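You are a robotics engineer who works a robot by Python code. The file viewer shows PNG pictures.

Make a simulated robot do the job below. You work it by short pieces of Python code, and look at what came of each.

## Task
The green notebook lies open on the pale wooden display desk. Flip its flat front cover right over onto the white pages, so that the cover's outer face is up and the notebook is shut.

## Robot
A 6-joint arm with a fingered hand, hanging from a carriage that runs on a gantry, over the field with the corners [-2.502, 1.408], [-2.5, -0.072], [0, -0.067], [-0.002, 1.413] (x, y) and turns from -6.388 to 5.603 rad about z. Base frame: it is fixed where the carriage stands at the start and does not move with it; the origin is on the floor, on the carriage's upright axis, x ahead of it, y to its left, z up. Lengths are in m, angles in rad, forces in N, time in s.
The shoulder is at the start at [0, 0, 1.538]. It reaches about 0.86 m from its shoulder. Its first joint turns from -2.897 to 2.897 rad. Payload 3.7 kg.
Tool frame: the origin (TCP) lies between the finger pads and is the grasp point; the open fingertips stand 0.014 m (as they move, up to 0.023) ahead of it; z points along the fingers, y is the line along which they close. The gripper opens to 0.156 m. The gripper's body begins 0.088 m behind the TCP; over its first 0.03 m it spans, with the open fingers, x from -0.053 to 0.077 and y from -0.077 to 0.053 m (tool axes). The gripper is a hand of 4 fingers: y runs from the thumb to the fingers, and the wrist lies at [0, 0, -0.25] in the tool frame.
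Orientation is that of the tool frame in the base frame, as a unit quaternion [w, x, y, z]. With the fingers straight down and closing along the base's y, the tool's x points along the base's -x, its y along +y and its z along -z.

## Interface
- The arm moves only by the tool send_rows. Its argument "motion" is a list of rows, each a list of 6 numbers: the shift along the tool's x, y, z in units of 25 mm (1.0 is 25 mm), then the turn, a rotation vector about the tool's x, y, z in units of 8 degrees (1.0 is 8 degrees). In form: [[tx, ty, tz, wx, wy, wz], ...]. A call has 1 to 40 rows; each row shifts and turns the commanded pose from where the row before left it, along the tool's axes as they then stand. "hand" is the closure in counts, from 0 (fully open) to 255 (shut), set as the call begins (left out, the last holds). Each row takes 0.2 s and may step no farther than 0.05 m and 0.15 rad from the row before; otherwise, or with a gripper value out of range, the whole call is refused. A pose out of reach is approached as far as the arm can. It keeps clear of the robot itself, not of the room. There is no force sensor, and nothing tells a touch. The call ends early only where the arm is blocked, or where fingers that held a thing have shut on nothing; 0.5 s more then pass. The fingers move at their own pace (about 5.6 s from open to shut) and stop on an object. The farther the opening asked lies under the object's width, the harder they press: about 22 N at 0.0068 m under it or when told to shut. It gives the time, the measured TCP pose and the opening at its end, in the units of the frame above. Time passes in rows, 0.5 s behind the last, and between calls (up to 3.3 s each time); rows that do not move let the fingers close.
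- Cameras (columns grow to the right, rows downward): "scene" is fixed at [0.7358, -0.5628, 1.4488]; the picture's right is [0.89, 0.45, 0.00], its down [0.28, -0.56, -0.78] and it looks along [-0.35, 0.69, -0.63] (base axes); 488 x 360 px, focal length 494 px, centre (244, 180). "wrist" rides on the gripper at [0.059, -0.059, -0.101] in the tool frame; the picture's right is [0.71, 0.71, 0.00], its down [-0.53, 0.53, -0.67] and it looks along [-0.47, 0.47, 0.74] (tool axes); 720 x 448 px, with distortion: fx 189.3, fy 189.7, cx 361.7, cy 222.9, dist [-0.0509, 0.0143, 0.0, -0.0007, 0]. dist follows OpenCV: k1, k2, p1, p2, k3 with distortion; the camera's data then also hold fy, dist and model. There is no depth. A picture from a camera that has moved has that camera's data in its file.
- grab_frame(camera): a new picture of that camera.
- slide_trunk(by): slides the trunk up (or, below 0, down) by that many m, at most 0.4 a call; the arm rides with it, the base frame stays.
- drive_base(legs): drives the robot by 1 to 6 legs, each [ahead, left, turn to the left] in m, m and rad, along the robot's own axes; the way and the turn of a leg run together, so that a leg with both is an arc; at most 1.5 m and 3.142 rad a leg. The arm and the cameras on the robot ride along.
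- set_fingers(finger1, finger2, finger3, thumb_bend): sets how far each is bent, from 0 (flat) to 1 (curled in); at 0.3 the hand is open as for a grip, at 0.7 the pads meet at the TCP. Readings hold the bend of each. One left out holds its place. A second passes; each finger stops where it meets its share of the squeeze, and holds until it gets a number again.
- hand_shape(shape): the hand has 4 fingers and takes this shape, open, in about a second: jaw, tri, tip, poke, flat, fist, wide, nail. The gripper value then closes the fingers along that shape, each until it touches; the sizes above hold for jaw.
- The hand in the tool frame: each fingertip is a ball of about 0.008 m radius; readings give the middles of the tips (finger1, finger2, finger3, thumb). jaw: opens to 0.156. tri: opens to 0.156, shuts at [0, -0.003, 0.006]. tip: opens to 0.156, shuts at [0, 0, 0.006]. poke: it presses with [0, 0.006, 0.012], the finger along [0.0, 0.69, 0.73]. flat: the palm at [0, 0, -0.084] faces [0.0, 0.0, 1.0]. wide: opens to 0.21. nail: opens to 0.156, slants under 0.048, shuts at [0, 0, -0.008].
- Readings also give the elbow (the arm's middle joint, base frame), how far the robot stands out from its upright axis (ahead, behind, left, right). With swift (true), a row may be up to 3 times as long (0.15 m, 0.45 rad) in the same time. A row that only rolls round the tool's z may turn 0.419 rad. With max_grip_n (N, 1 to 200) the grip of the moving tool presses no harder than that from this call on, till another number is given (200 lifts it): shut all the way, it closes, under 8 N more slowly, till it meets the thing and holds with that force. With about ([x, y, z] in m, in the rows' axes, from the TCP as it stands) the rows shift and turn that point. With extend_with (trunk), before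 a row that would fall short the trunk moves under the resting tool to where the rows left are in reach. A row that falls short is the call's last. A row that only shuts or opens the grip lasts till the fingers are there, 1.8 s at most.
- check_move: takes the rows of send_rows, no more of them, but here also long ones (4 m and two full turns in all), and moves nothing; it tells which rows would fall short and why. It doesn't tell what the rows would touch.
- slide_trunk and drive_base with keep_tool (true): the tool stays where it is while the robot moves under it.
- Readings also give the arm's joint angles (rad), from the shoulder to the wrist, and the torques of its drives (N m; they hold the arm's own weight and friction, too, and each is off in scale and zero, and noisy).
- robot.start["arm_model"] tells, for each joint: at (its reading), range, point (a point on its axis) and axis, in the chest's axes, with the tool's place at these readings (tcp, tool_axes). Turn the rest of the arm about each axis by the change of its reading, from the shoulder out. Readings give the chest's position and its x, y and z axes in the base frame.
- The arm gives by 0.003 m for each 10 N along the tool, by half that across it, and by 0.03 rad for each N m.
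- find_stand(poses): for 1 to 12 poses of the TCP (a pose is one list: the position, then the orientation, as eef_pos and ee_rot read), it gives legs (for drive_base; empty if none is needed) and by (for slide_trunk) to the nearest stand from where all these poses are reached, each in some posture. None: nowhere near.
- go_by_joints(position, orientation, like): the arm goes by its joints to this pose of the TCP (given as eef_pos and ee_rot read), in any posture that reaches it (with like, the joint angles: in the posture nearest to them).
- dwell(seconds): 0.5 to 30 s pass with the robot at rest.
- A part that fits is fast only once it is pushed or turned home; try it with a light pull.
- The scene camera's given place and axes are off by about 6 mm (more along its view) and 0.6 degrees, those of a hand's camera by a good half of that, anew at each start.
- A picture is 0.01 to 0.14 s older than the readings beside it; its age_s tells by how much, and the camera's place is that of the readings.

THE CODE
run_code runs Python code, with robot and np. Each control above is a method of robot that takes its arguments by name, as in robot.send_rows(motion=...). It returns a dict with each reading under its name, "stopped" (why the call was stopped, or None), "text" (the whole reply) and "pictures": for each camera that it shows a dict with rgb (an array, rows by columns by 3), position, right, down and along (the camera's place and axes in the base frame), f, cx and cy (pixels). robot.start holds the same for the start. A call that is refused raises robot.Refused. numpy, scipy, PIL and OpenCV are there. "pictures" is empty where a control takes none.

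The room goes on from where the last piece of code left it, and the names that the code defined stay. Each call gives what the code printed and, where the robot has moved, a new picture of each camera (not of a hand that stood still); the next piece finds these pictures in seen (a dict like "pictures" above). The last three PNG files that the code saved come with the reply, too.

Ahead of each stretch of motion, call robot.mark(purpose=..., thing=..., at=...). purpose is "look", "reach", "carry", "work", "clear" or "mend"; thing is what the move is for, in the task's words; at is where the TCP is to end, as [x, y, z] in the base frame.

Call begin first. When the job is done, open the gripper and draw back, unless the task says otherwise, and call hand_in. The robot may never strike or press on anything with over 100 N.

Request:
begin()

```text
The code runs in /workdir/runs/start0.
time_s: 0.0
eef_pos: [0.5065, 0.0095, 1.1353]
ee_rot: [0.0, 0.0, 1.0, 0.0]
opening: 0.1559
shape: jaw
bend: [0.3, 0.3, 0.3, 0.3]
fingertips: [[0.0864, -0.0006, 0.0055], [0.0007, 0.0857, 0.0062], [-0.0867, -0.0001, 0.0061], [-0.0006, -0.0856, 0.0059]]
joint angles: [-0.017, 0.721, 0.0, 1.279, 0.0, -2.0, -1.553]
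joint torques: [0.01, 19.03, 0.58, 4.45, 0.1, 0.06, -0.05]
elbow: [0.2486, 0.0051, 1.3074]
trunk travel left (down, up): [-0.605, 0.074]
robot x, y, heading: [0.0027, 0.0032, 0.005]
stands out: [0.601, 0.094, 0.104, 0.094]
chest position: [-0.0003, 0.0008, 1.5375]
chest axes: [[1.0, 0.0, 0.0], [0.0, 1.0, 0.0], [0.0, 0.0, 1.0]]
at 0 s; pictures: scene, wrist
```

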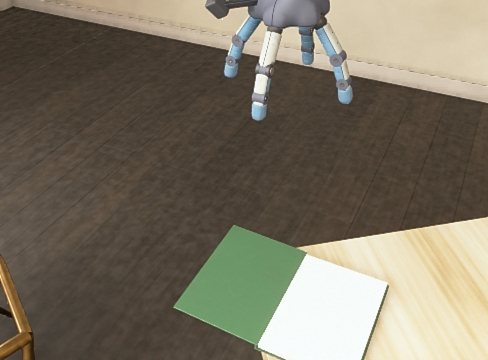

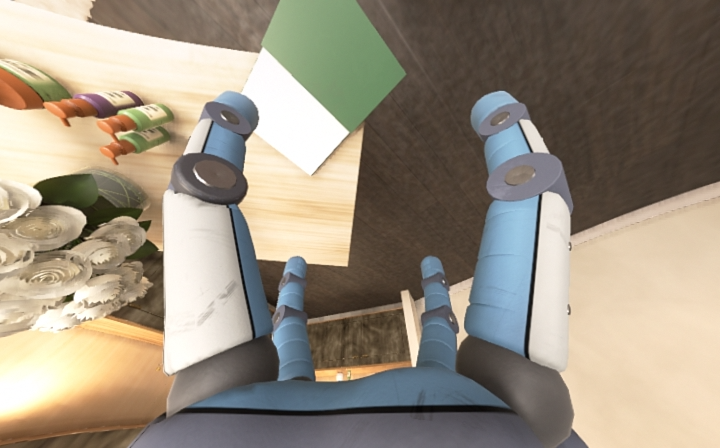

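```python
from PIL import Image
import cv2
S=robot.start
print({k:v for k,v in S.items() if k not in('pictures','text')})
for n,p in S['pictures'].items():
    print(n,{k:v for k,v in p.items() if k!='rgb'})
    im=Image.fromarray(p['rgb'])
    if n=='scene': im.resize((1464,1080),Image.BICUBIC).save('s.png')
    else: im.resize((1440,896),Image.BICUBIC).save('w.png')
```

```text
{'stopped': None, 'time_s': 0.0, 'eef_pos': [0.5065, 0.0095, 1.1353], 'ee_rot': [0.0, 0.0, 1.0, 0.0], 'opening': 0.1559, 'shape': 'jaw', 'bend': [0.3, 0.3, 0.3, 0.3], 'fingertips': [[0.0864, -0.0006, 0.0055], [0.0007, 0.0857, 0.0062], [-0.0867, -0.0001, 0.0061], [-0.0006, -0.0856, 0.0059]], 'joint angles': [-0.017, 0.721, 0.0, 1.279, 0.0, -2.0, -1.553], 'joint torques': [0.01, 19.03, 0.58, 4.45, 0.1, 0.06, -0.05], 'elbow': [0.2486, 0.0051, 1.3074], 'trunk travel left (down, up)': [-0.605, 0.074], 'robot x, y, heading': [0.0027, 0.0032, 0.005], 'stands out': [0.601, 0.094, 0.104, 0.094], 'chest position': [-0.0003, 0.0008, 1.5375], 'chest axes': [[1.0, 0.0, 0.0], [0.0, 1.0, 0.0], [0.0, 0.0, 1.0]], 'arm_model': {'at': [-0.01798, 0.72152, 0.0, 1.27968, -0.00035, -2.00085, -1.55247], 'range': [[-2.86234, 2.86234], [-1.15192, 2.16421], [0.0, 0.0], [0.03491, 2.56563], [-1.46608, 1.46608], [-2.00713, 2.00713], [-3.00197, 3.00197]], 'point': [[0.0, 0.0, 0.0984], [0.0, 0.0, 0.0], [0.0672, 0.0012, -0.0764], [0.2505, 0.0045, -0.2316], [0.44, 0.0079, -0.1833], [0.5065, 0.0091, -0.1528], [0.5065, 0.0091, -0.2228]], 'axis': [[0.0, 0.0, -1.0], [0.0179, -0.9998, 0.0], [0.0, 0.0, 0.0], [0.0179, -0.9998, 0.0], [0.417, 0.0075, -0.9089], [0.0183, -0.9998, 0.0002], [0.0001, -0.0002, -1.0]], 'slides': [False, False, False, False, False, False, False], 'tcp': [0.5065, 0.0091, -0.4031], 'tool_axes': [[-1.0, -0.0001, -0.0001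], [-0.0001, 1.0, -0.0002], [0.0001, -0.0002, -1.0]]}}
scene {'position': array([ 0.7358, -0.5628,  1.4488]), 'right': array([0.8935, 0.449 , 0.    ]), 'down': array([ 0.2835, -0.5641, -0.7755]), 'along': array([-0.3482,  0.6929, -0.6314]), 'f': 494.5, 'cx': 244.0, 'cy': 180.0, 'age_s': 0.046}
wrist {'position': array([ 0.4481, -0.0492,  1.2366]), 'right': array([-7.069e-01,  7.073e-01, -1.000e-04]), 'down': array([0.5267, 0.5266, 0.6673]), 'along': array([ 0.472 ,  0.4717, -0.7448]), 'f': 189.3, 'cx': 361.7, 'cy': 222.9, 'fy': 189.7, 'dist': array([-0.0509,  0.0143,  0.    , -0.0007,  0.    ]), 'model': 'radial', 'age_s': 0.047}
at 0 s; pictures: s.png, w.png
```

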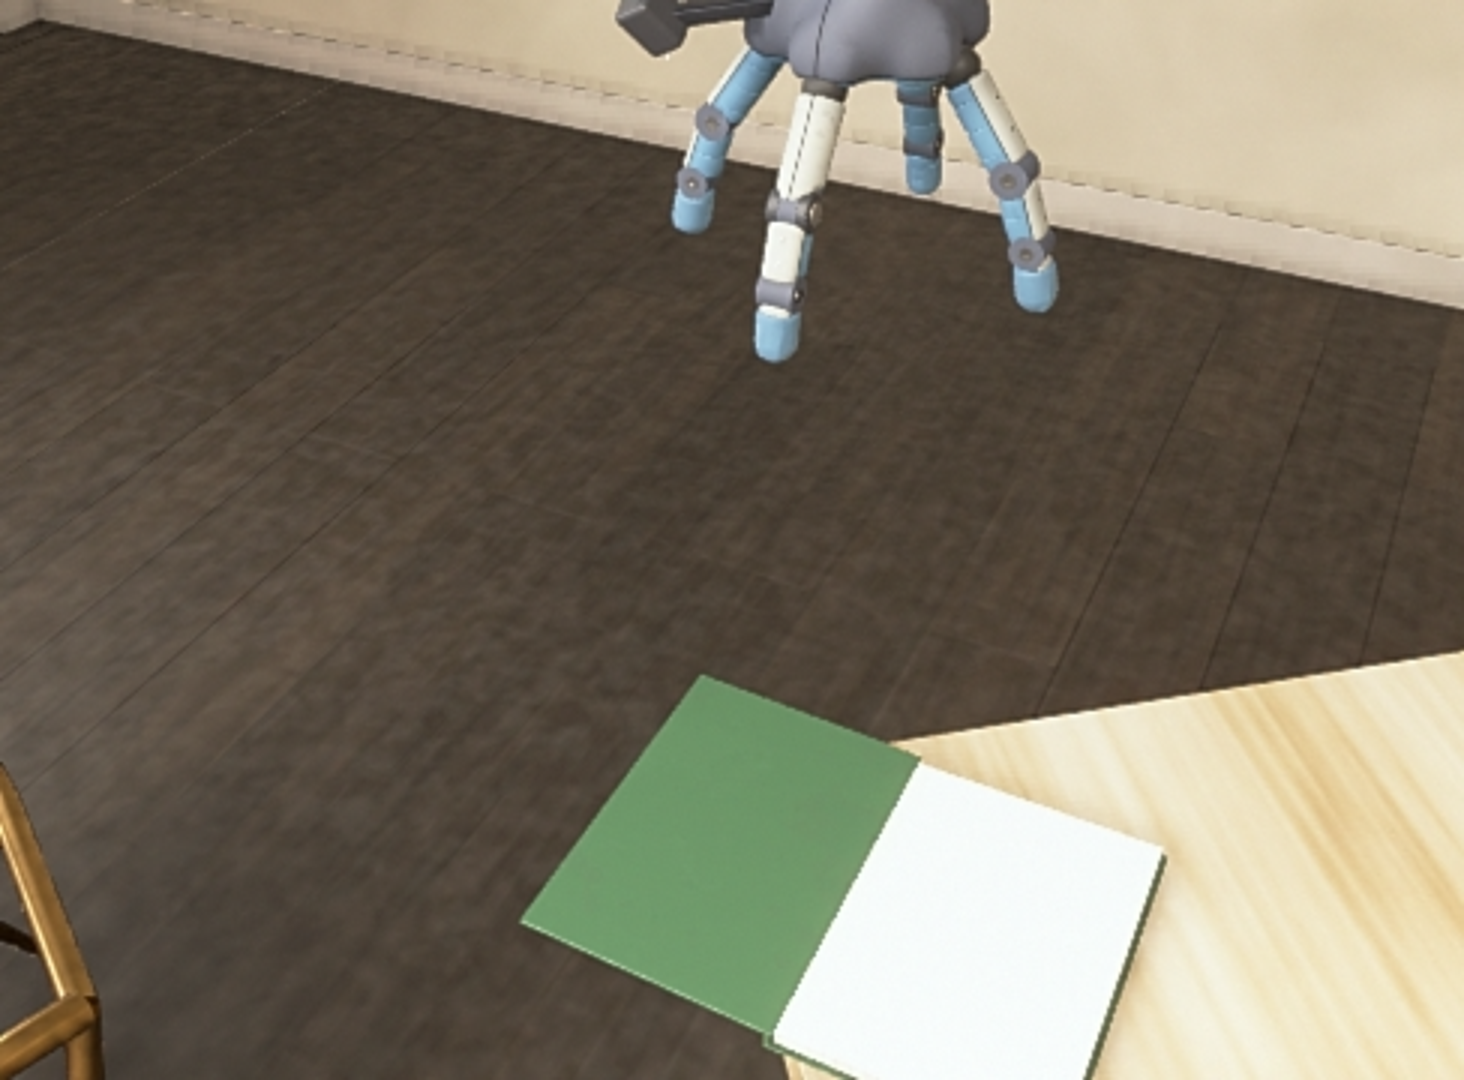

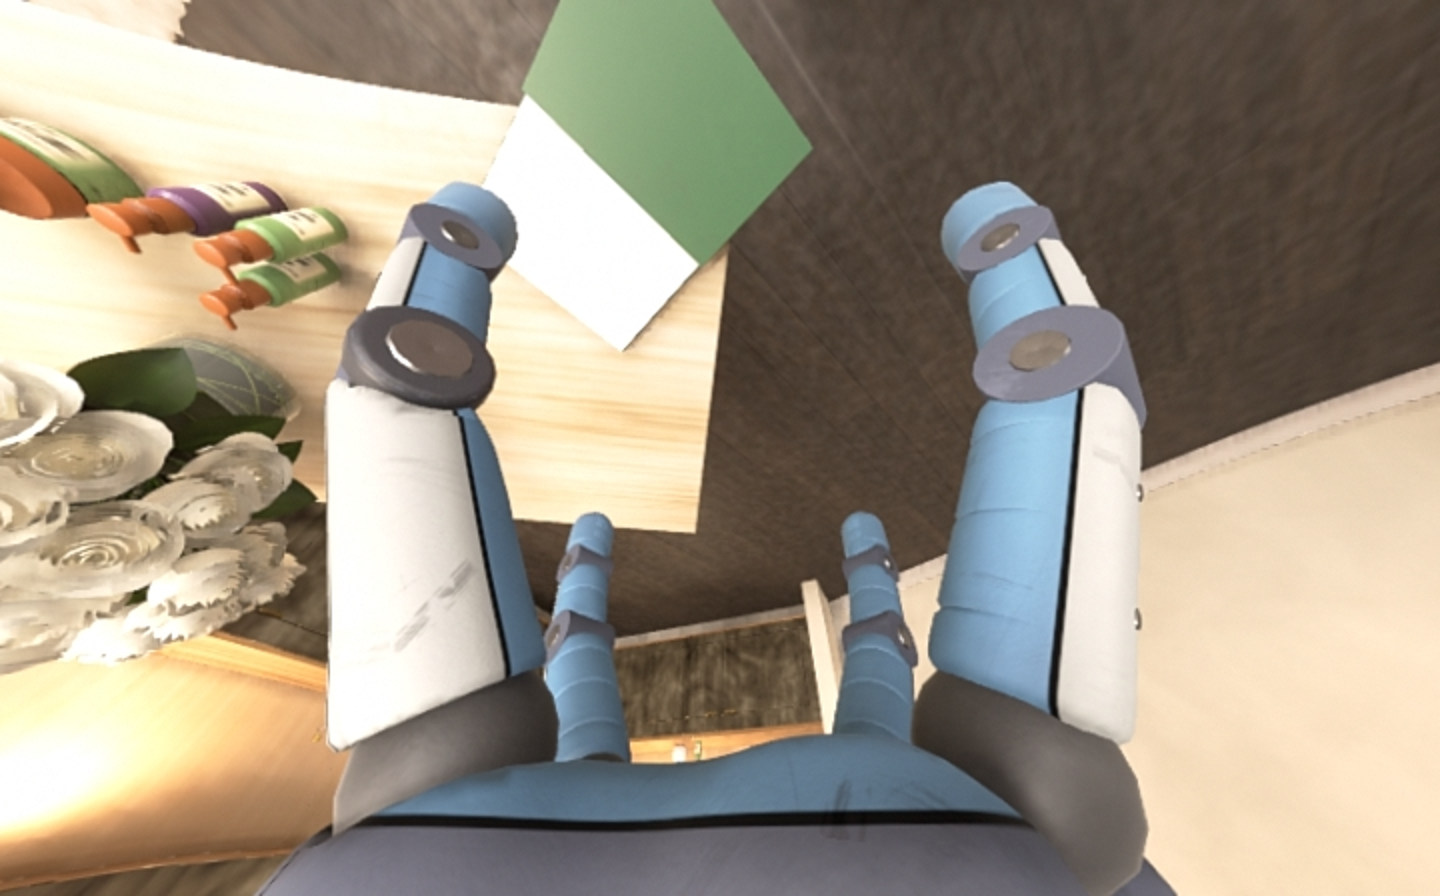

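```python
P0=S['pictures']
def crop(p,box,k,name):
    im=Image.fromarray(p['rgb']).crop(box); im=im.resize((im.width*k,im.height*k),Image.BICUBIC); im.save(name)
crop(P0['scene'],(160,210,410,360),6,'s.png')
crop(P0['wrist'],(220,0,420,190),6,'w.png')
def ray(p,u,v):
    K=np.array([[p['f'],0,p['cx']],[0,p.get('fy',p['f']),p['cy']],[0,0,1.]])
    d=p.get('dist',None)
    xy=cv2.undistortPointsIter(np.array([[[u,v]]],float),K,np.zeros(5) if d is None else np.array(d,float),None,None,(3,100,1e-9))[0,0]
    r=xy[0]*np.array(p['right'])+xy[1]*np.array(p['down'])+np.array(p['along'])
    return np.array(p['position']),r/np.linalg.norm(r)
def tri(*rays):
    A=np.zeros((3,3));b=np.zeros(3)
    for o,d in rays:
        M=np.eye(3)-np.outer(d,d);A+=M;b+=M@o
    x=np.linalg.solve(A,b)
    return x,[round(float(np.linalg.norm(np.cross(x-o,d))),4) for o,d in rays]
def onz(p,u,v,z):
    o,d=ray(p,u,v);return o+d*(z-o[2])/d[2]
def proj(p,X):
    X=np.atleast_2d(X)-p['position']
    c=np.stack([X@p['right'],X@p['down'],X@p['along']],1)
    K=np.array([[p['f'],0,p['cx']],[0,p.get('fy',p['f']),p['cy']],[0,0,1.]])
    d=p.get('dist',None)
    return cv2.projectPoints(c,np.zeros(3),np.zeros(3),K,np.zeros(5) if d is None else np.array(d,float))[0][:,0]
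pairs={'cover far free':((702/3,675/3),(812/2,148/2)),'hinge far':((921/3,760/3),(699/2,265/2)),'page far':((1163/3,850/3),(622/2,350/2)),'hinge near':((772/3,1037/3),(526/2,95/2))}
for k,(a,b) in pairs.items():
    print(k,tri(ray(P0['scene'],*a),ray(P0['wrist'],*b)))
```

```text
cover far free (array([0.41005283, 0.02930688, 0.78847757]), [0.0062, 0.0062])
hinge far (array([0.56262521, 0.0254675 , 0.78673325]), [0.0036, 0.0036])
page far (array([0.710121  , 0.02448797, 0.78629291]), [0.0018, 0.0018])
hinge near (array([ 0.56332182, -0.18270593,  0.78918854]), [0.0034, 0.0034])
at 0 s; pictures: s.png, w.png
```

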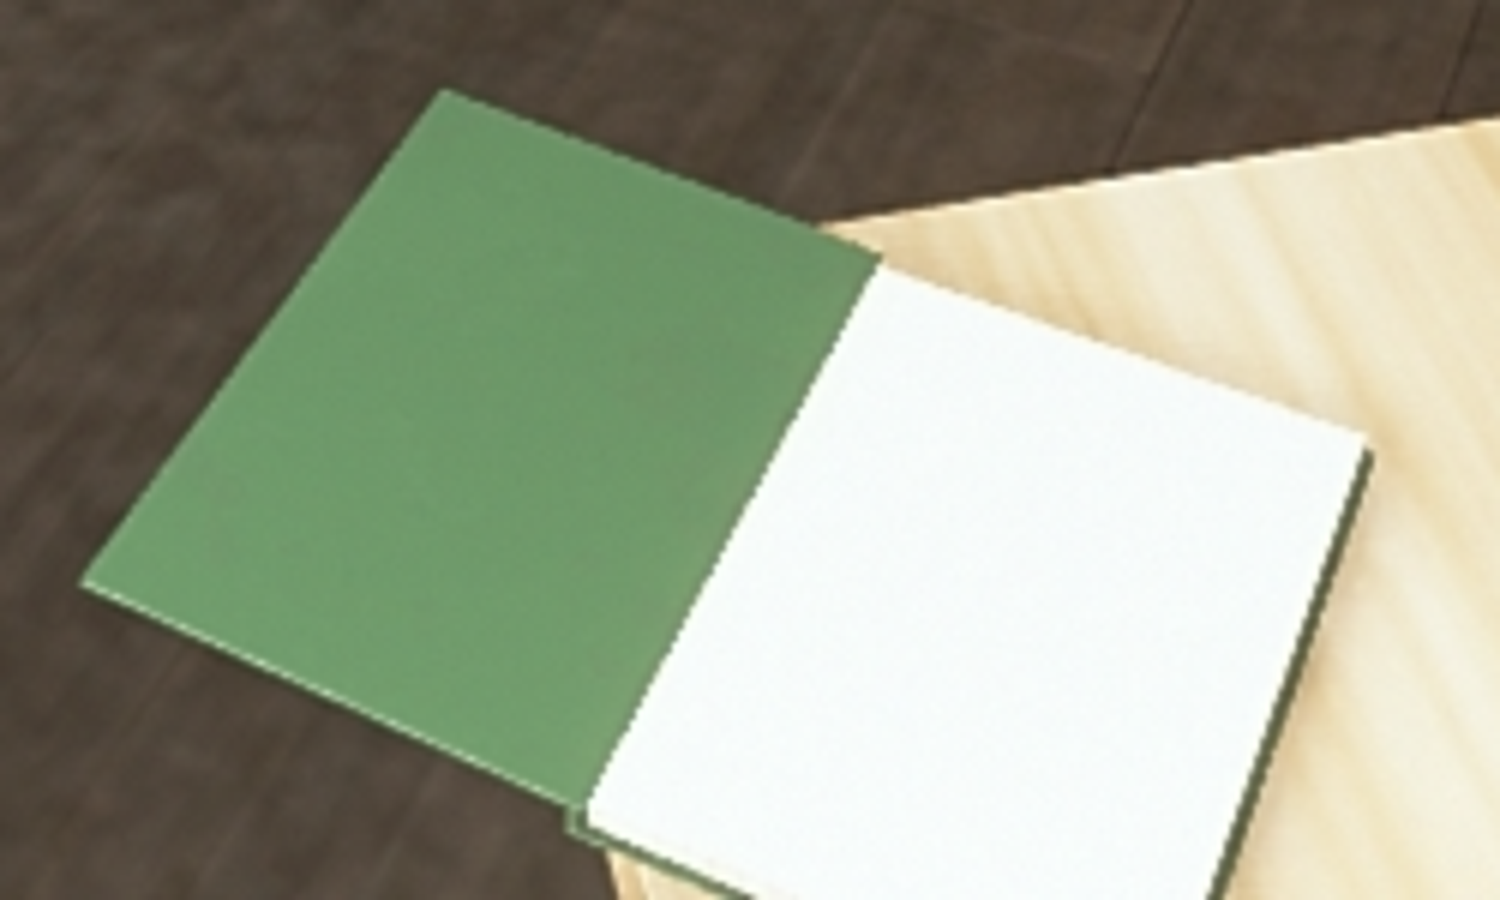

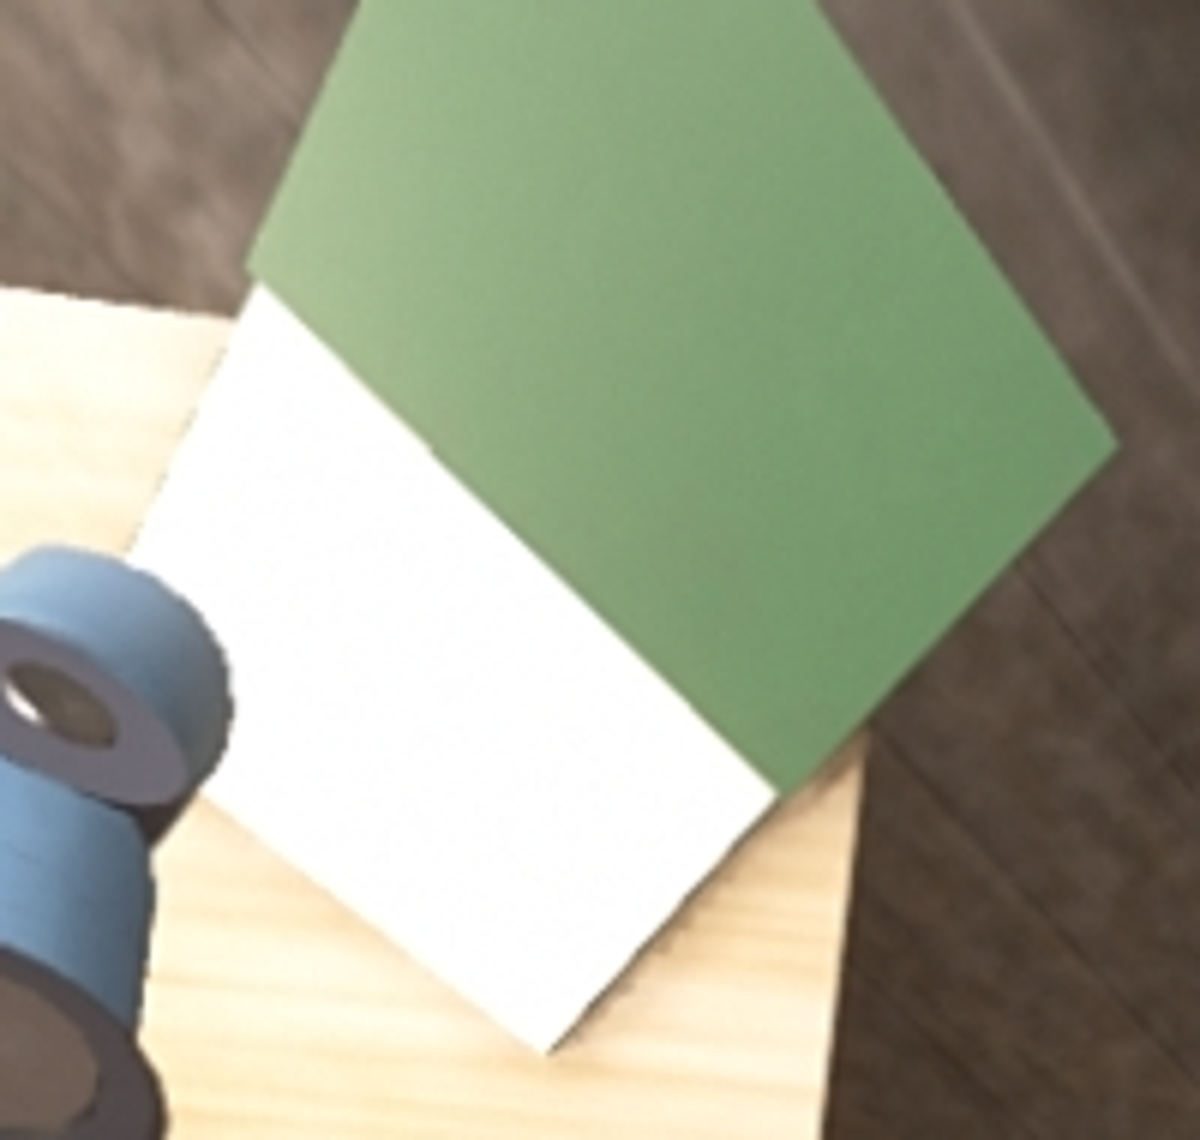

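```python
np.set_printoptions(precision=4,suppress=True)
sc,wr=P0['scene'],P0['wrist']
def s6(u,v): return (160+u/6,210+v/6)
def w6(u,v): return (220+u/6,v/6)
for off in (0,-0.5):
  print('off',off)
  for k,(a,b) in {'cover far free':(s6(443,88),w6(1119,443)),'hinge far':(s6(880,263),w6(778,793)),'page far':(s6(1368,438),w6(547,1053)),'hinge near':(s6(586,806),w6(258,283))}.items():
    print(k,tri(ray(sc,a[0]+off,a[1]+off),ray(wr,b[0]+off,b[1]+off)), onz(sc,a[0]+off,a[1]+off,.787),onz(wr,b[0]+off,b[1]+off,.787))
print('near free',onz(sc,*s6(80,580),.787))
zt=.775
print('desk scene',[onz(sc,*q,zt) for q in [s6(820,225),s6(1500,116),(488,217),s6(605,850),s6(617,900)]])
print('desk wrist',[onz(wr,*q,zt) for q in [w6(868,725),w6(822,1135),(348,266),w6(235,318),w6(0,287),(95,23),(0,0)]])
# fingertip check on scene camera
for t in S['fingertips']:
    X=np.array(S['eef_pos'])+np.array([-t[0],t[1],-t[2]])
    print(X,proj(sc,X)*3,proj(wr,X)*2)
for z in (0.45,0.6,0.75,0.9):
    print(z,onz(sc,30,333,z),onz(sc,0,258,z))
```

```text
off 0
cover far free (array([0.4093, 0.0298, 0.7886]), [0.0063, 0.0063]) [0.4141 0.0342 0.787 ] [0.4036 0.0271 0.787 ]
hinge far (array([0.5622, 0.0255, 0.7852]), [0.0036, 0.0036]) [0.5652 0.0267 0.787 ] [0.5587 0.0231 0.787 ]
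page far (array([0.7106, 0.0254, 0.7866]), [0.0015, 0.0015]) [0.7116 0.0266 0.787 ] [0.7089 0.0244 0.787 ]
hinge near (array([ 0.5629, -0.182 ,  0.7913]), [0.004, 0.004]) [ 0.5651 -0.1773  0.787 ] [ 0.5604 -0.1852  0.787 ]
off -0.5
cover far free (array([0.4096, 0.0278, 0.7918]), [0.006, 0.006]) [0.4126 0.0349 0.787 ] [0.4038 0.0258 0.787 ]
hinge far (array([0.5616, 0.0235, 0.7881]), [0.0037, 0.0037]) [0.5639 0.0274 0.787 ] [0.5587 0.0216 0.787 ]
page far (array([0.7094, 0.0236, 0.7889]), [0.002, 0.002]) [0.7106 0.0273 0.787 ] [0.7087 0.0226 0.787 ]
hinge near (array([ 0.5624, -0.1825,  0.793 ]), [0.0039, 0.0039]) [ 0.5641 -0.1769  0.787 ] [ 0.5604 -0.1862  0.787 ]
near free [ 0.4143 -0.1767  0.787 ]
desk scene [array([0.5399, 0.0438, 0.775 ]), array([0.7168, 0.1857, 0.775 ]), array([0.8471, 0.2897, 0.775 ]), array([ 0.5717, -0.1795,  0.775 ]), array([ 0.5802, -0.1906,  0.775 ])]
desk wrist [array([0.5202, 0.0323, 0.775 ]), array([0.6596, 0.1434, 0.775 ]), array([0.949 , 0.3716, 0.775 ]), array([ 0.576 , -0.1902,  0.775 ]), array([ 0.6197, -0.245 ,  0.775 ]), array([ 0.7386, -0.3979,  0.775 ]), array([ 0.8089, -0.4798,  0.775 ])]
[0.4201 0.0089 1.1298] [[678.771  194.8249]] [[961.3765 228.5871]]
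[0.5058 0.0952 1.1291] [[912.8192 161.1086]] [[854.681  520.2198]]
[0.5932 0.0094 1.1292] [[1028.5156  275.881 ]] [[592.9513 521.9579]]
[ 0.5071 -0.0761  1.1294] [[766.021  320.0924]] [[488.2099 233.9579]]
0.45 [-0.006  -0.1913  0.45  ] [-0.2506 -0.0561  0.45  ]
0.6 [ 0.1054 -0.2471  0.6   ] [-0.1025 -0.1322  0.6   ]
0.75 [ 0.2168 -0.3029  0.75  ] [ 0.0457 -0.2083  0.75  ]
0.9 [ 0.3282 -0.3587  0.9   ] [ 0.1938 -0.2844  0.9   ]
at 0 s; pictures: none, as the robot has not moved
```

```python
from scipy.spatial.transform import Rotation as Rot, Slerp
TIP=np.array([0.0864,0,0.006])
def pose_from_tip(tip,alpha):
    az=np.arctan2(tip[1],tip[0]); a=np.radians(alpha)
    r=np.array([np.cos(az),np.sin(az),0]); up=np.array([0,0,1.])
    z=np.sin(a)*r-np.cos(a)*up; x=-np.cos(a)*r-np.sin(a)*up; y=np.cross(z,x)
    R=np.stack([x,y,z],1); return np.array(tip)-R@TIP,R
L1=np.hypot(.2505,.2316);L2=np.hypot(.256,.0788)
def ik(p,R,zs):
    w=p-.25*R[:,2]; r=np.hypot(w[0],w[1]); h=w[2]-zs; d=np.hypot(r,h)
    if d>L1+L2: return 'far',d
    a1=np.arctan2(h,r)-np.arccos((L1**2+d*d-L2**2)/(2*L1*d)); e=L1*np.array([np.cos(a1),np.sin(a1)])
    a2=np.arctan2(h-e[1],r-e[0]); a3=np.arctan2(R[2,2],np.hypot(R[0,2],R[1,2]))
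    a10=np.arctan2(-.2316,.2505);a20=np.arctan2(.0788,.256)
    return np.array([.7215-(a1-a10),1.2797+(a2-a1)-(a20-a10),-2.0008+(a3-a2)-(-np.pi/2-a20)]),round(d,3),'elbow',e+[0,zs],'wrist',w
H=np.array([.561,-.085,.795])
def arc(phi,rho=.128): 
    f=np.radians(phi); return H+rho*np.array([-np.cos(f),0,np.sin(f)])
for zs in (1.338,):
    print(ik(*pose_from_tip([.375,-.085,.765],75),zs))
    for phi,al in [(-13,75),(20,75),(45,68),(70,58),(90,52),(110,48),(140,52),(175,62)]:
        p,R=pose_from_tip(arc(phi),al);print(phi,p,ik(p,R,zs))
```

```text
(array([ 1.8162,  1.7152, -0.0326]), np.float64(0.452), 'elbow', array([-0.091 ,  1.0092]), 'wrist', array([ 0.1556, -0.0353,  0.9147]))
-13 [ 0.4525 -0.0882  0.8512] (array([ 1.6494,  1.5949, -0.0792]), np.float64(0.476), 'elbow', array([-0.0352,  0.9987]), 'wrist', array([ 0.2155, -0.042 ,  0.9159]))
20 [ 0.457  -0.0881  0.9238] (array([ 1.6745,  1.8924, -0.3515]), np.float64(0.415), 'elbow', array([-0.0437,  0.9997]), 'wrist', array([ 0.2199, -0.0424,  0.9885]))
45 [ 0.4969 -0.0898  0.9679] (array([ 1.5076,  2.0101, -0.7583]), np.float64(0.389), 'elbow', array([0.0131, 0.9971]), 'wrist', array([ 0.2688, -0.0486,  1.0615]))
70 [ 0.5574 -0.0916  0.9917] (array([ 1.2225,  1.9039, -1.1117]), np.float64(0.413), 'elbow', array([0.1085, 1.0145]), 'wrist', array([ 0.3482, -0.0572,  1.1242]))
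90 [ 0.6089 -0.0923  0.9948] (array([ 1.0161,  1.6787, -1.1976]), np.float64(0.46), 'elbow', array([0.1725, 1.0436]), 'wrist', array([ 0.4141, -0.0627,  1.1487]))
110 [ 0.6576 -0.0924  0.9835] (array([ 0.843 ,  1.3787, -1.1406]), np.float64(0.514), 'elbow', array([0.2206, 1.0777]), 'wrist', array([ 0.4736, -0.0666,  1.1508]))
140 [ 0.7071 -0.0912  0.9491] (array([ 0.7317,  0.988 , -0.7913]), np.float64(0.567), 'elbow', array([0.2481, 1.1039]), 'wrist', array([ 0.5117, -0.066 ,  1.103 ]))
175 [ 0.7235 -0.0893  0.8853] (array([ 0.5719,  0.2652, -0.0538]), np.float64(0.609), 'elbow', array([0.2822, 1.1463]), 'wrist', array([ 0.5044, -0.0623,  1.0026]))
at 0 s; pictures: none, as the robot has not moved
```

```python
robot.mark(purpose='reach',thing="green notebook's front cover",at=[0.5065,0.0095,0.935])
r=robot.slide_trunk(by=-0.2)
print(r['text'])
```

```text
time_s: 3.0
eef_pos: [0.5062, 0.0099, 0.9352]
ee_rot: [0.0, 0.0, 1.0, 0.0]
opening: 0.1559
shape: jaw
bend: [0.3, 0.3, 0.3, 0.3]
fingertips: [[0.0864, -0.0006, 0.0055], [0.0007, 0.0857, 0.0062], [-0.0867, -0.0001, 0.0061], [-0.0006, -0.0856, 0.0059]]
joint angles: [-0.017, 0.721, 0.0, 1.281, 0.0, -2.002, -1.552]
joint torques: [0.37, 18.75, 0.48, 4.21, 0.02, 0.12, -0.02]
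elbow: [0.2503, 0.0035, 1.1056]
trunk travel left (down, up): [-0.405, 0.274]
robot x, y, heading: [0.0027, 0.0032, 0.005]
stands out: [0.601, 0.094, 0.104, 0.094]
chest position: [-0.0006, 0.001, 1.3394]
chest axes: [[1.0, 0.0, 0.0], [0.0, 1.0, 0.0], [0.0, 0.0, 1.0]]
at 3 s; pictures: scene, wrist
```

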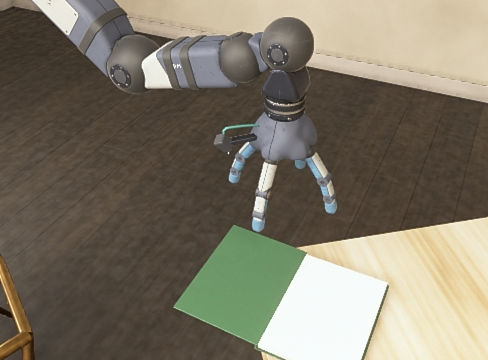

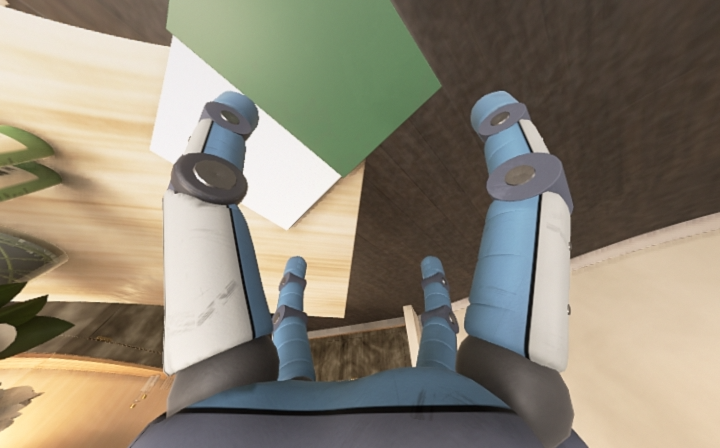

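```python
P1=dict(seen)
crop(P1['wrist'],(140,0,460,240),5,'w.png')
crop(P1['scene'],(160,130,410,360),6,'s.png')
```

```text
at 3 s; pictures: w.png, s.png
```

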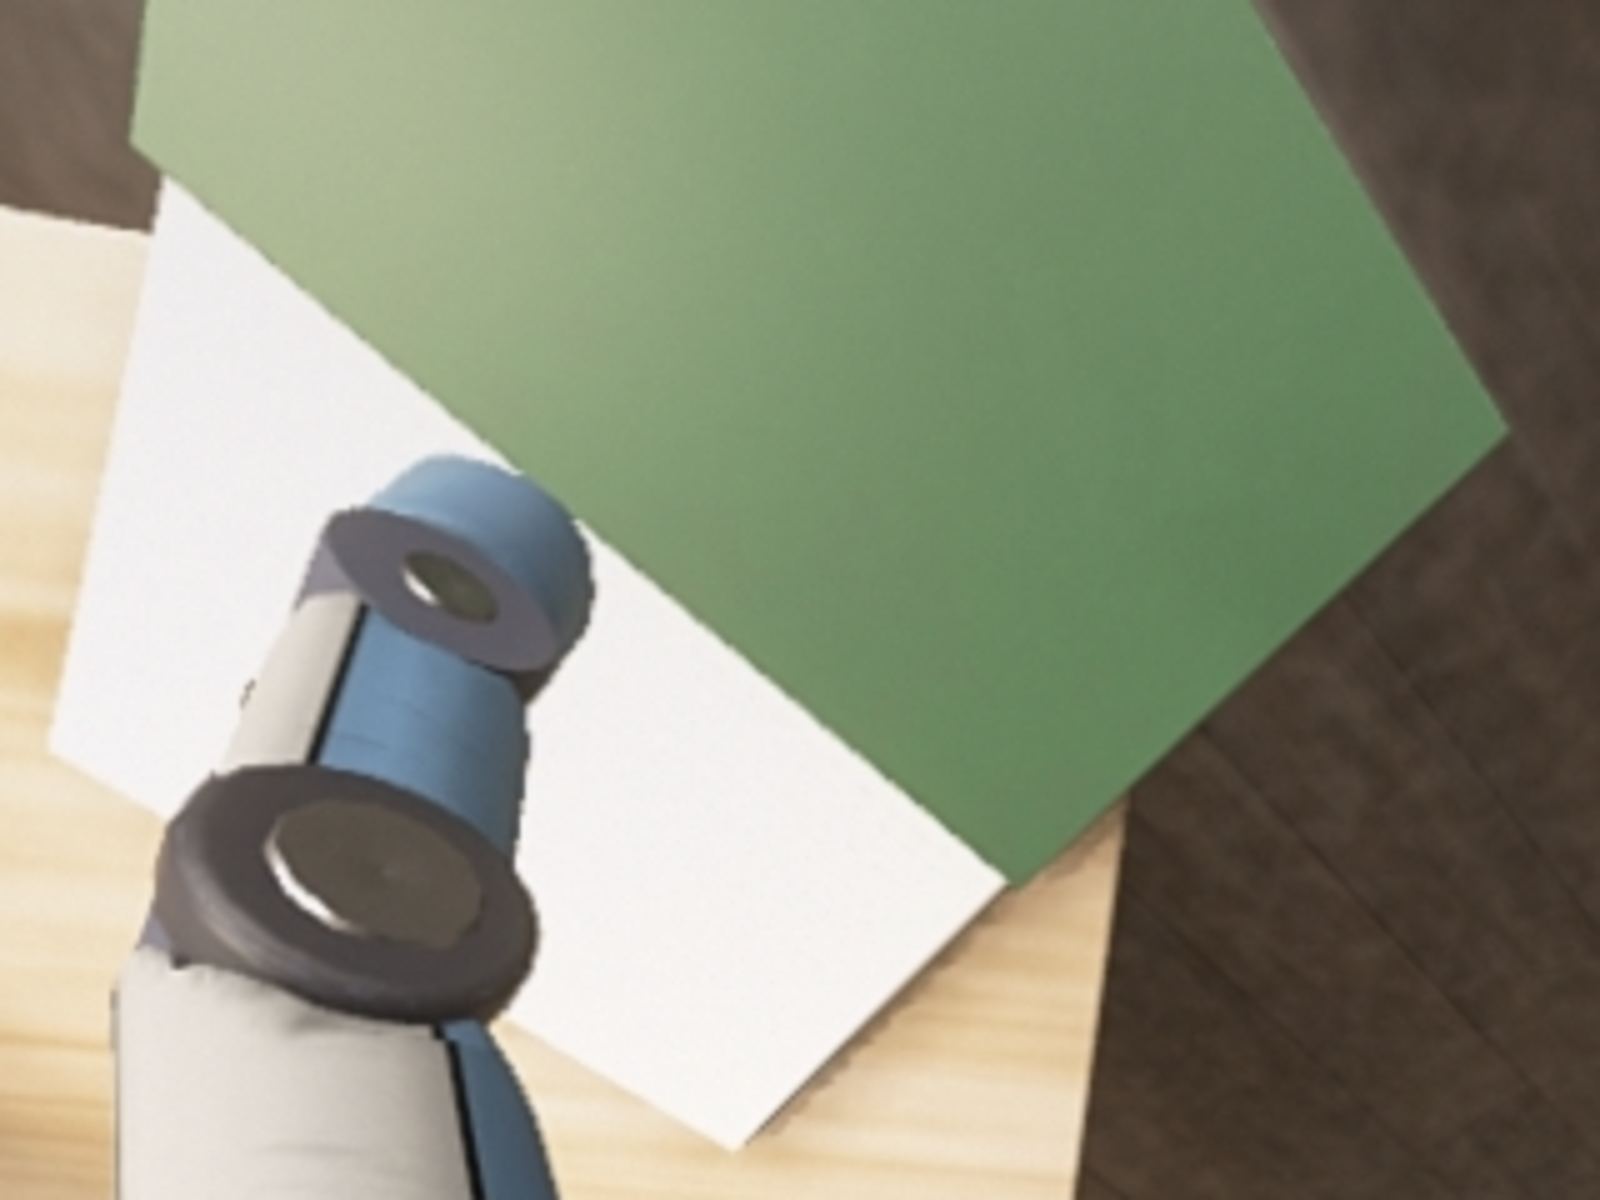

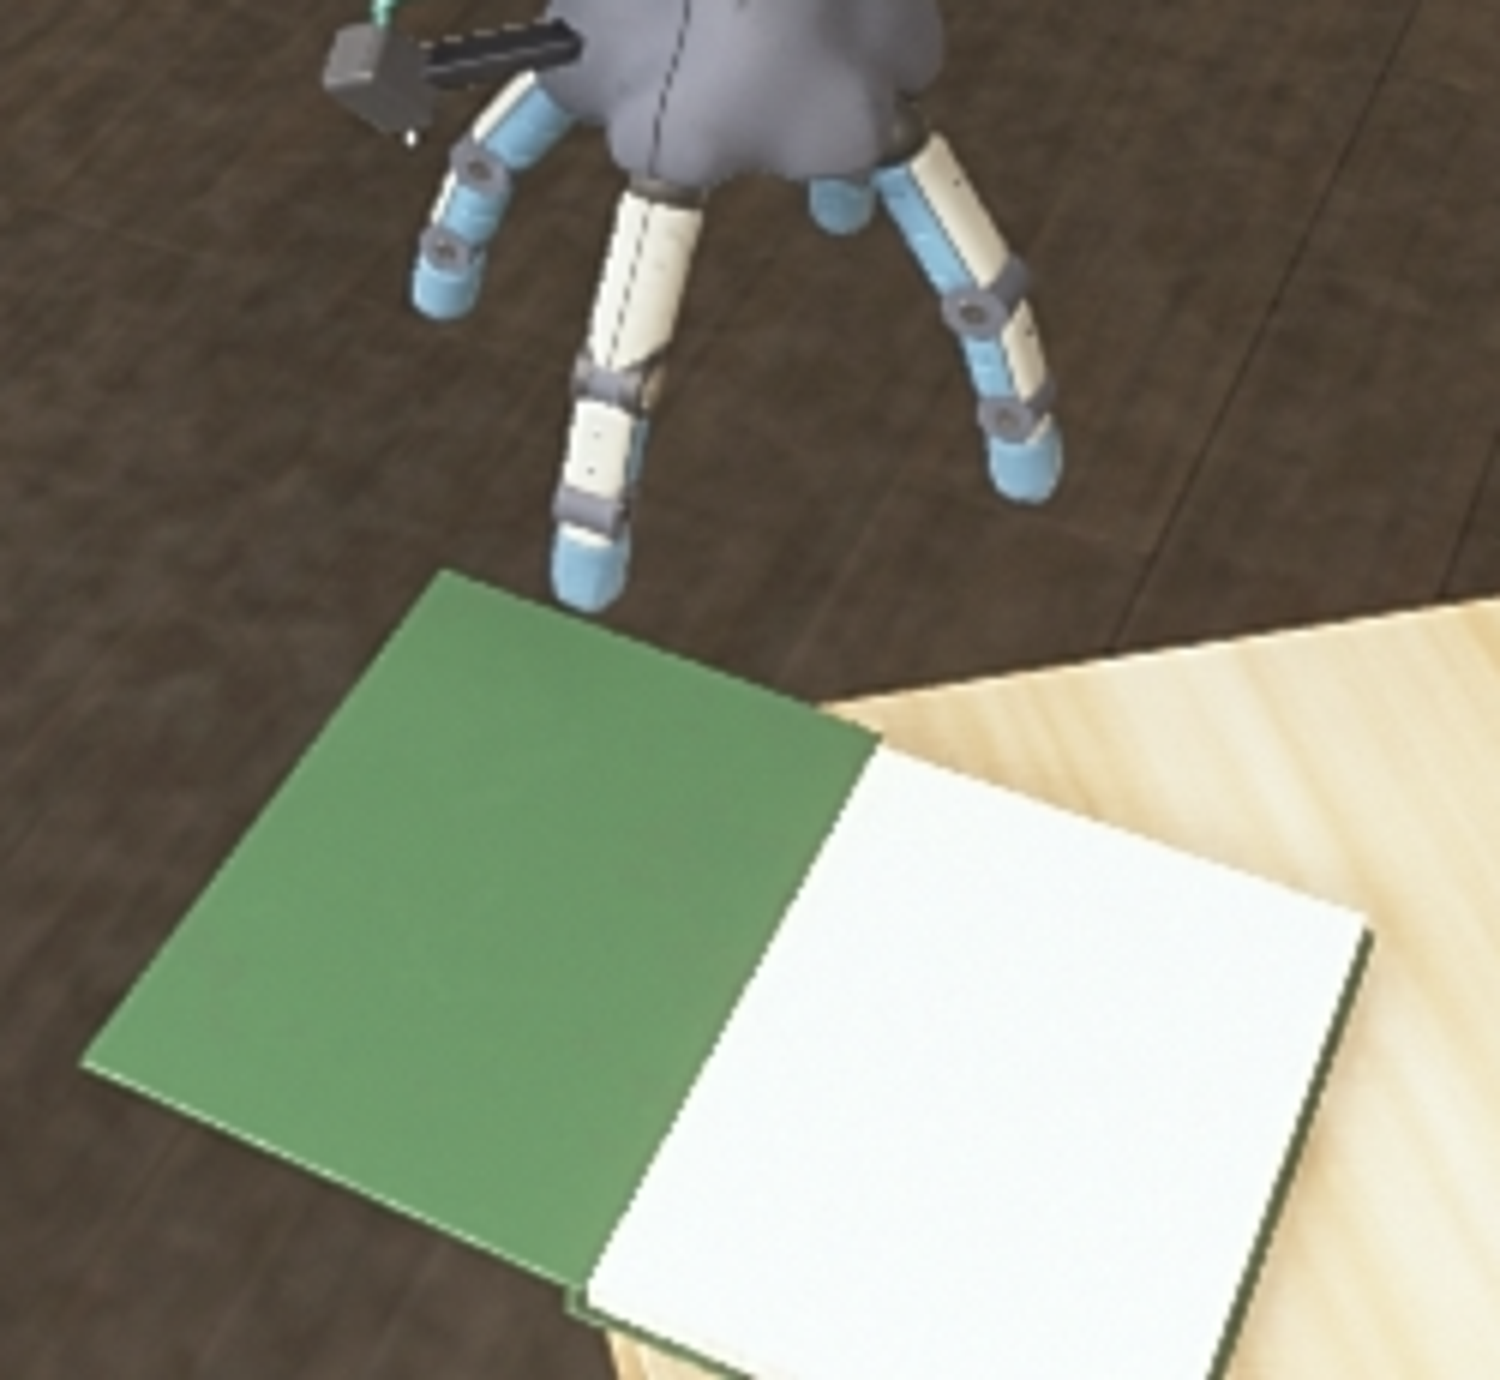

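```python
w1=P1['wrist']
def w5(u,v): return (140+u/5,v/5)
obs=np.array([(443,291),(840,209),(1026,472),(590,580)])/6+[160,130]
pr=np.array([proj(sc,np.array(r['eef_pos'])+np.array([-t[0],t[1],-t[2]]))[0] for t in r['fingertips']])
print(obs-pr); d=(obs-pr).mean(0)
for k,(a,b,c) in {'cover far free':(s6(443,88),w6(1119,443),w5(1510,430)),'hinge far':(s6(880,263),w6(778,793),w5(1008,882)),'page far':(s6(1368,438),w6(547,1053),w5(736,1152)),'hinge near':(s6(586,806),w6(258,283),w5(165,174))}.items():
    print(k,tri(ray(wr,*b),ray(w1,*c)),tri(ray(sc,*(a-d)),ray(wr,*b),ray(w1,*c)))
def cur(r):
    q=r['ee_rot'];return np.array(r['eef_pos']),Rot.from_quat([q[1],q[2],q[3],q[0]]).as_matrix()
def rows_for(poses,p,R):
    out=[]
    for p2,R2 in poses:
        out.append(list(R.T@(p2-p)/.025)+list(np.degrees(Rot.from_matrix(R.T@R2).as_rotvec())/8));p,R=p2,R2
    return [[float(v) for v in q] for q in out]
p,R=cur(r); t0=p+R@TIP
ctrl=np.array([t0,[.37,-.04,.90],[.345,-.085,.80],[.372,-.085,.768]])
def bez(c,s): return (1-s)**3*c[0]+3*s*(1-s)**2*c[1]+3*s*s*(1-s)*c[2]+s**3*c[3]
N=20;poses=[]
for i in range(1,N+1):
    u=i/N;s=u*u*(3-2*u);poses.append(pose_from_tip(bez(ctrl,s),75*s))
rows=rows_for(poses,p,R)
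for pp,RR in poses[::2]+poses[-1:]: print([pp+RR@np.array(t) for t in r['fingertips']])
print(np.abs(rows).max(0)); print(robot.check_move(motion=rows)['text'])
```

```text
[[4.9334 4.277 ]
 [4.6118 4.0441]
 [4.3869 3.4444]
 [4.98   4.7467]]
cover far free (array([0.4054, 0.0237, 0.8068]), [0.0001, 0.0001]) (array([0.4059, 0.0254, 0.8019]), [0.0026, 0.0012, 0.0015])
hinge far (array([0.5546, 0.02  , 0.8044]), [0.0003, 0.0003]) (array([0.5567, 0.0213, 0.7989]), [0.0005, 0.001, 0.0005])
page far (array([0.6997, 0.0211, 0.8032]), [0.0006, 0.0006]) (array([0.7028, 0.0218, 0.799 ]), [0.0006, 0.001, 0.001])
hinge near (array([ 0.5567, -0.1812,  0.8008]), [0.0003, 0.0003]) (array([ 0.5579, -0.1818,  0.7989]), [0.0012, 0.0005, 0.0009])
[array([0.4187, 0.0082, 0.9291]), array([0.5026, 0.0963, 0.9292]), array([0.5918, 0.0124, 0.9301]), array([ 0.5075, -0.0749,  0.9295])]
[array([0.411 , 0.0003, 0.9236]), array([0.4963, 0.0867, 0.9297]), array([0.5836, 0.0011, 0.9368]), array([ 0.4979, -0.0845,  0.9301])]
[array([ 0.3983, -0.0136,  0.9113]), array([0.4851, 0.0699, 0.9281]), array([ 0.5678, -0.0186,  0.9459]), array([ 0.4807, -0.1013,  0.9286])]
[array([ 0.384 , -0.0308,  0.8912]), array([0.4707, 0.0489, 0.9215]), array([ 0.5452, -0.043 ,  0.9531]), array([ 0.4584, -0.1219,  0.9222])]
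[array([ 0.3715, -0.0486,  0.8646]), array([0.4551, 0.0276, 0.9093]), array([ 0.5176, -0.0669,  0.9556]), array([ 0.4341, -0.1424,  0.9103])]
[array([ 0.3632, -0.0642,  0.8354]), array([0.4402, 0.0099, 0.8935]), array([ 0.4882, -0.0856,  0.9533]), array([ 0.4114, -0.1589,  0.8946])]
[array([ 0.3604, -0.0757,  0.8084]), array([ 0.4281, -0.0016,  0.8772]), array([ 0.4609, -0.0961,  0.9479]), array([ 0.3936, -0.1694,  0.8785])]
[array([ 0.3625, -0.0823,  0.7877]), array([ 0.4197, -0.0068,  0.8639]), array([ 0.439 , -0.0991,  0.942 ]), array([ 0.3823, -0.1739,  0.8652])]
[array([ 0.3671, -0.085 ,  0.7747]), array([ 0.415 , -0.0075,  0.8552]), array([ 0.4242, -0.0976,  0.9376]), array([ 0.3768, -0.1744,  0.8566])]
[array([ 0.3708, -0.0855,  0.7688]), array([ 0.4131, -0.0066,  0.8512]), array([ 0.4167, -0.0955,  0.9354]), array([ 0.375 , -0.1736,  0.8526])]
[array([ 0.3714, -0.0855,  0.7681]), array([ 0.4129, -0.0064,  0.8507]), array([ 0.4157, -0.0951,  0.9352]), array([ 0.3748, -0.1734,  0.8521])]
[0.4712 0.4548 0.0812 0.0984 0.7008 0.1641]
every row is in reach
fingertips at the last pose, as now bent (base frame): [[0.372, -0.086, 0.769], [0.413, -0.007, 0.852], [0.416, -0.096, 0.935], [0.375, -0.175, 0.852]]
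at 3 s; pictures: scene, wrist
```

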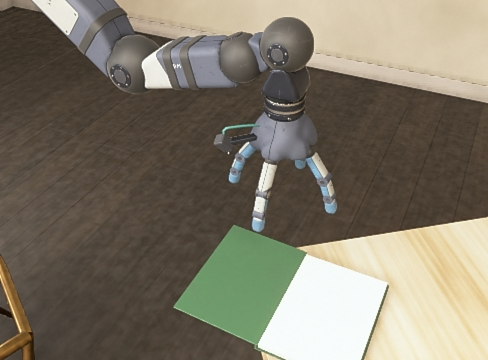

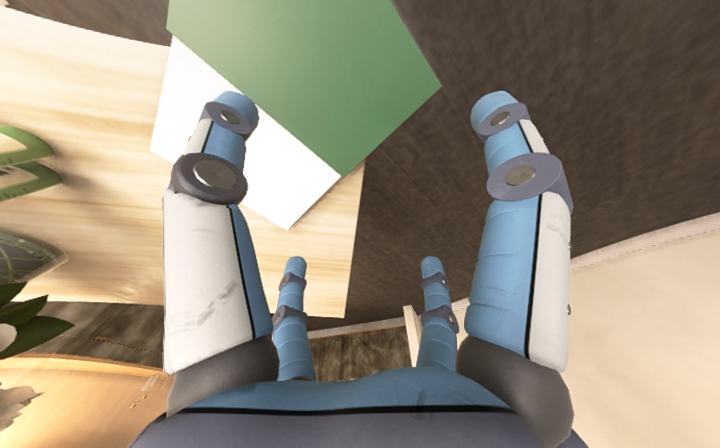

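```python
ctrl=np.array([t0,[.37,-.04,.90],[.348,-.085,.80],[.376,-.085,.774]])
N=20;poses=[]
for i in range(1,N+1):
    u=i/N;s=u*u*(3-2*u);poses.append(pose_from_tip(bez(ctrl,s),76*s))
rows=rows_for(poses,p,R)
robot.mark(purpose='reach',thing="green notebook's front cover",at=[float(v) for v in poses[-1][0]])
r=robot.send_rows(motion=rows)
print(r['text']);p,R=cur(r);print(p+R@np.array(r['fingertips'][0]),poses[-1][0])
```

```text
time_s: 7.2
eef_pos: [0.3909, -0.0893, 0.86]
ee_rot: [0.61, 0.086, 0.785, -0.068]
opening: 0.1559
shape: jaw
bend: [0.3, 0.3, 0.3, 0.3]
fingertips: [[0.0864, -0.0006, 0.0055], [0.0007, 0.0857, 0.0062], [-0.0867, -0.0001, 0.0061], [-0.0006, -0.0856, 0.0059]]
joint angles: [0.229, -0.382, 0.0, 1.744, -0.007, -0.038, -1.574]
joint torques: [0.47, 2.01, 0.79, 5.51, 0.14, 1.16, 0.01]
elbow: [-0.0891, 0.0245, 1.0112]
joints allow a turn about the tool's z of: [4.538, -1.396]
trunk travel left (down, up): [-0.405, 0.274]
robot x, y, heading: [0.0027, 0.0032, 0.005]
stands out: [0.428, 0.155, 0.094, 0.185]
chest position: [-0.0006, 0.001, 1.3394]
chest axes: [[1.0, 0.0, 0.0], [0.0, 1.0, 0.0], [0.0, 0.0, 1.0]]
[ 0.3751 -0.0866  0.7749] [ 0.3907 -0.0883  0.8593]
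at 7 s; pictures: scene, wrist
```

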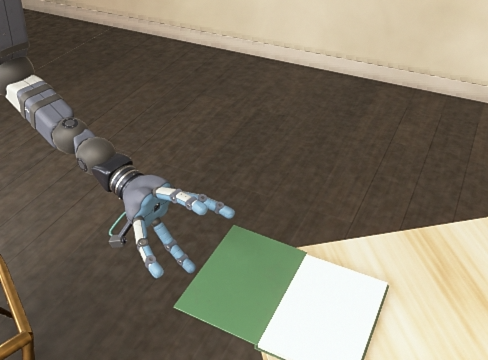

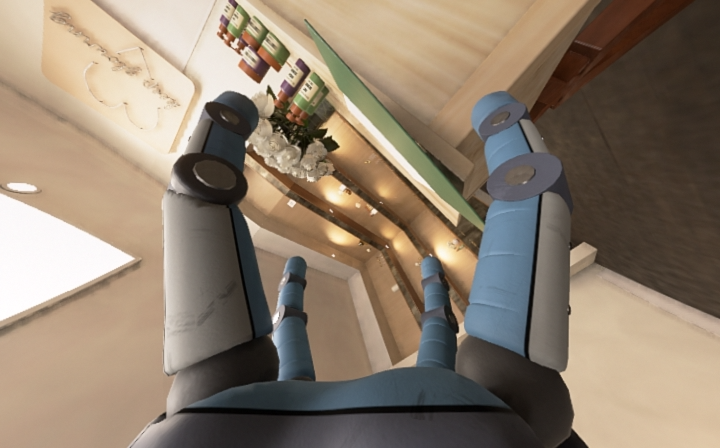

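```python
P2=dict(seen);w2=P2['wrist']
print(w2['position'],tri(ray(sc,*(np.array(s6(80,580))-d)),ray(w2,306,20)))
for uv in [(306,20),(400,130),(470,207)]:
    o,dd=ray(w2,*uv);print(o+dd*(0.406-o[0])/dd[0])
H=np.array([.557,-.085,.801]); RHO=.127
# path: slip under the edge, then round the hinge to past upright
way=[([.386,-.085,.774],76),([.401,-.085,.774],76),([.416,-.085,.775],76),([.426,-.085,.779],76),([.430,-.085,.786],76)]
phis=[-3,1,5.5]+list(np.arange(10.5,101,5))+[104.5,107]
for ph in phis:
    way.append((arc(ph,RHO),np.interp(ph,[10,30,70,107],[76,72,57,46])))
poses=[pose_from_tip(np.array(t),a) for t,a in way]
rows=rows_for(poses,p,R);print(len(rows),np.abs(rows).max(0))
for pp,RR in poses[::3]:
    T=[pp+RR@np.array(t) for t in r['fingertips']]
    print([(round(float(np.hypot(t[0]-H[0],t[2]-H[2])),3),int(np.degrees(np.arctan2(t[2]-H[2],H[0]-t[0])))) for t in T],ik(pp,RR,1.339)[0])
print(robot.check_move(motion=rows)['text'])
```

```text
[ 0.2691 -0.1214  0.8278] (array([ 0.4093, -0.185 ,  0.8015]), [0.0031, 0.0031])
[ 0.406  -0.1867  0.801 ]
[ 0.406  -0.1075  0.8031]
[ 0.406  -0.028   0.8014]
29 [0.4463 0.1338 0.5685 0.0547 0.2344 0.0136]
[(0.174, -8), (0.144, 23), (0.192, 47), (0.178, 18)] [ 1.7977  1.7193 -0.0377]
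[(0.133, -9), (0.112, 33), (0.171, 58), (0.142, 26)] [ 1.6924  1.6615 -0.0852]
[(0.128, 1), (0.124, 43), (0.191, 63), (0.15, 35)] [ 1.6984  1.7595 -0.1773]
[(0.128, 15), (0.144, 54), (0.216, 68), (0.166, 45)] [ 1.6907  1.8892 -0.3338]
[(0.128, 30), (0.16, 65), (0.236, 76), (0.177, 56)] [ 1.6253  1.9916 -0.5556]
[(0.128, 45), (0.173, 76), (0.25, 85), (0.184, 67)] [ 1.4893  2.035  -0.8331]
[(0.127, 60), (0.185, 88), (0.262, 94), (0.19, 79)] [ 1.3233  1.9911 -1.0534]
[(0.127, 75), (0.196, 98), (0.273, 103), (0.195, 90)] [ 1.1564  1.8685 -1.1884]
[(0.127, 90), (0.205, 109), (0.283, 112), (0.199, 102)] [ 1.004   1.6857 -1.2358]
[(0.127, 104), (0.212, 118), (0.29, 120), (0.202, 112)] [ 0.865   1.4607 -1.2225]
every row is in reach
fingertips at the last pose, as now bent (base frame): [[0.594, -0.085, 0.923], [0.665, -0.009, 0.986], [0.711, -0.103, 1.048], [0.64, -0.179, 0.986]]
at 7 s; pictures: scene, wrist
```

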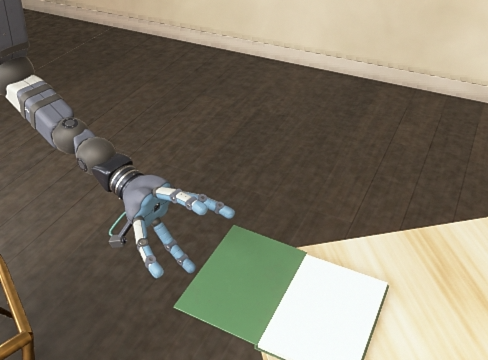

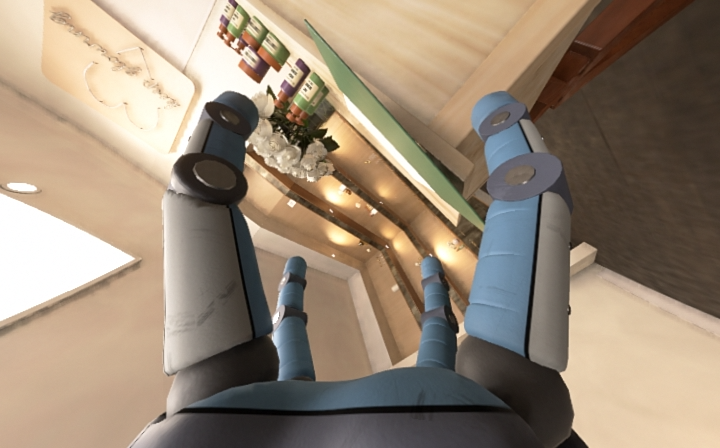

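```python
robot.mark(purpose='work',thing="green notebook's front cover",at=[float(v) for v in poses[17][0]])
r=robot.send_rows(motion=rows[:18])
print(r['text']);p,R=cur(r);print(p+R@np.array(r['fingertips'][0]),poses[17][0])
```

```text
time_s: 11.3
eef_pos: [0.5185, -0.0911, 0.9853]
ee_rot: [0.52, 0.077, 0.85, -0.045]
opening: 0.156
shape: jaw
bend: [0.3, 0.3, 0.3, 0.3]
fingertips: [[0.0864, -0.0006, 0.0055], [0.0007, 0.0857, 0.0062], [-0.0867, -0.0001, 0.0061], [-0.0006, -0.0856, 0.0059]]
joint angles: [0.168, 0.056, 0.0, 2.018, 0.016, -0.974, -1.576]
joint torques: [0.42, 9.51, 0.28, 5.16, 0.02, 1.15, -0.1]
elbow: [0.0519, -0.0091, 1.0026]
joints allow a turn about the tool's z of: [4.538, -1.396]
trunk travel left (down, up): [-0.405, 0.274]
robot x, y, heading: [0.0027, 0.0032, 0.005]
stands out: [0.574, 0.094, 0.094, 0.187]
chest position: [-0.0008, 0.001, 1.3394]
chest axes: [[1.0, 0.0, -0.0001], [0.0, 1.0, 0.0], [0.0001, 0.0, 1.0]]
[ 0.4845 -0.0853  0.9059] [ 0.5192 -0.091   0.985 ]
at 11 s; pictures: scene, wrist
```

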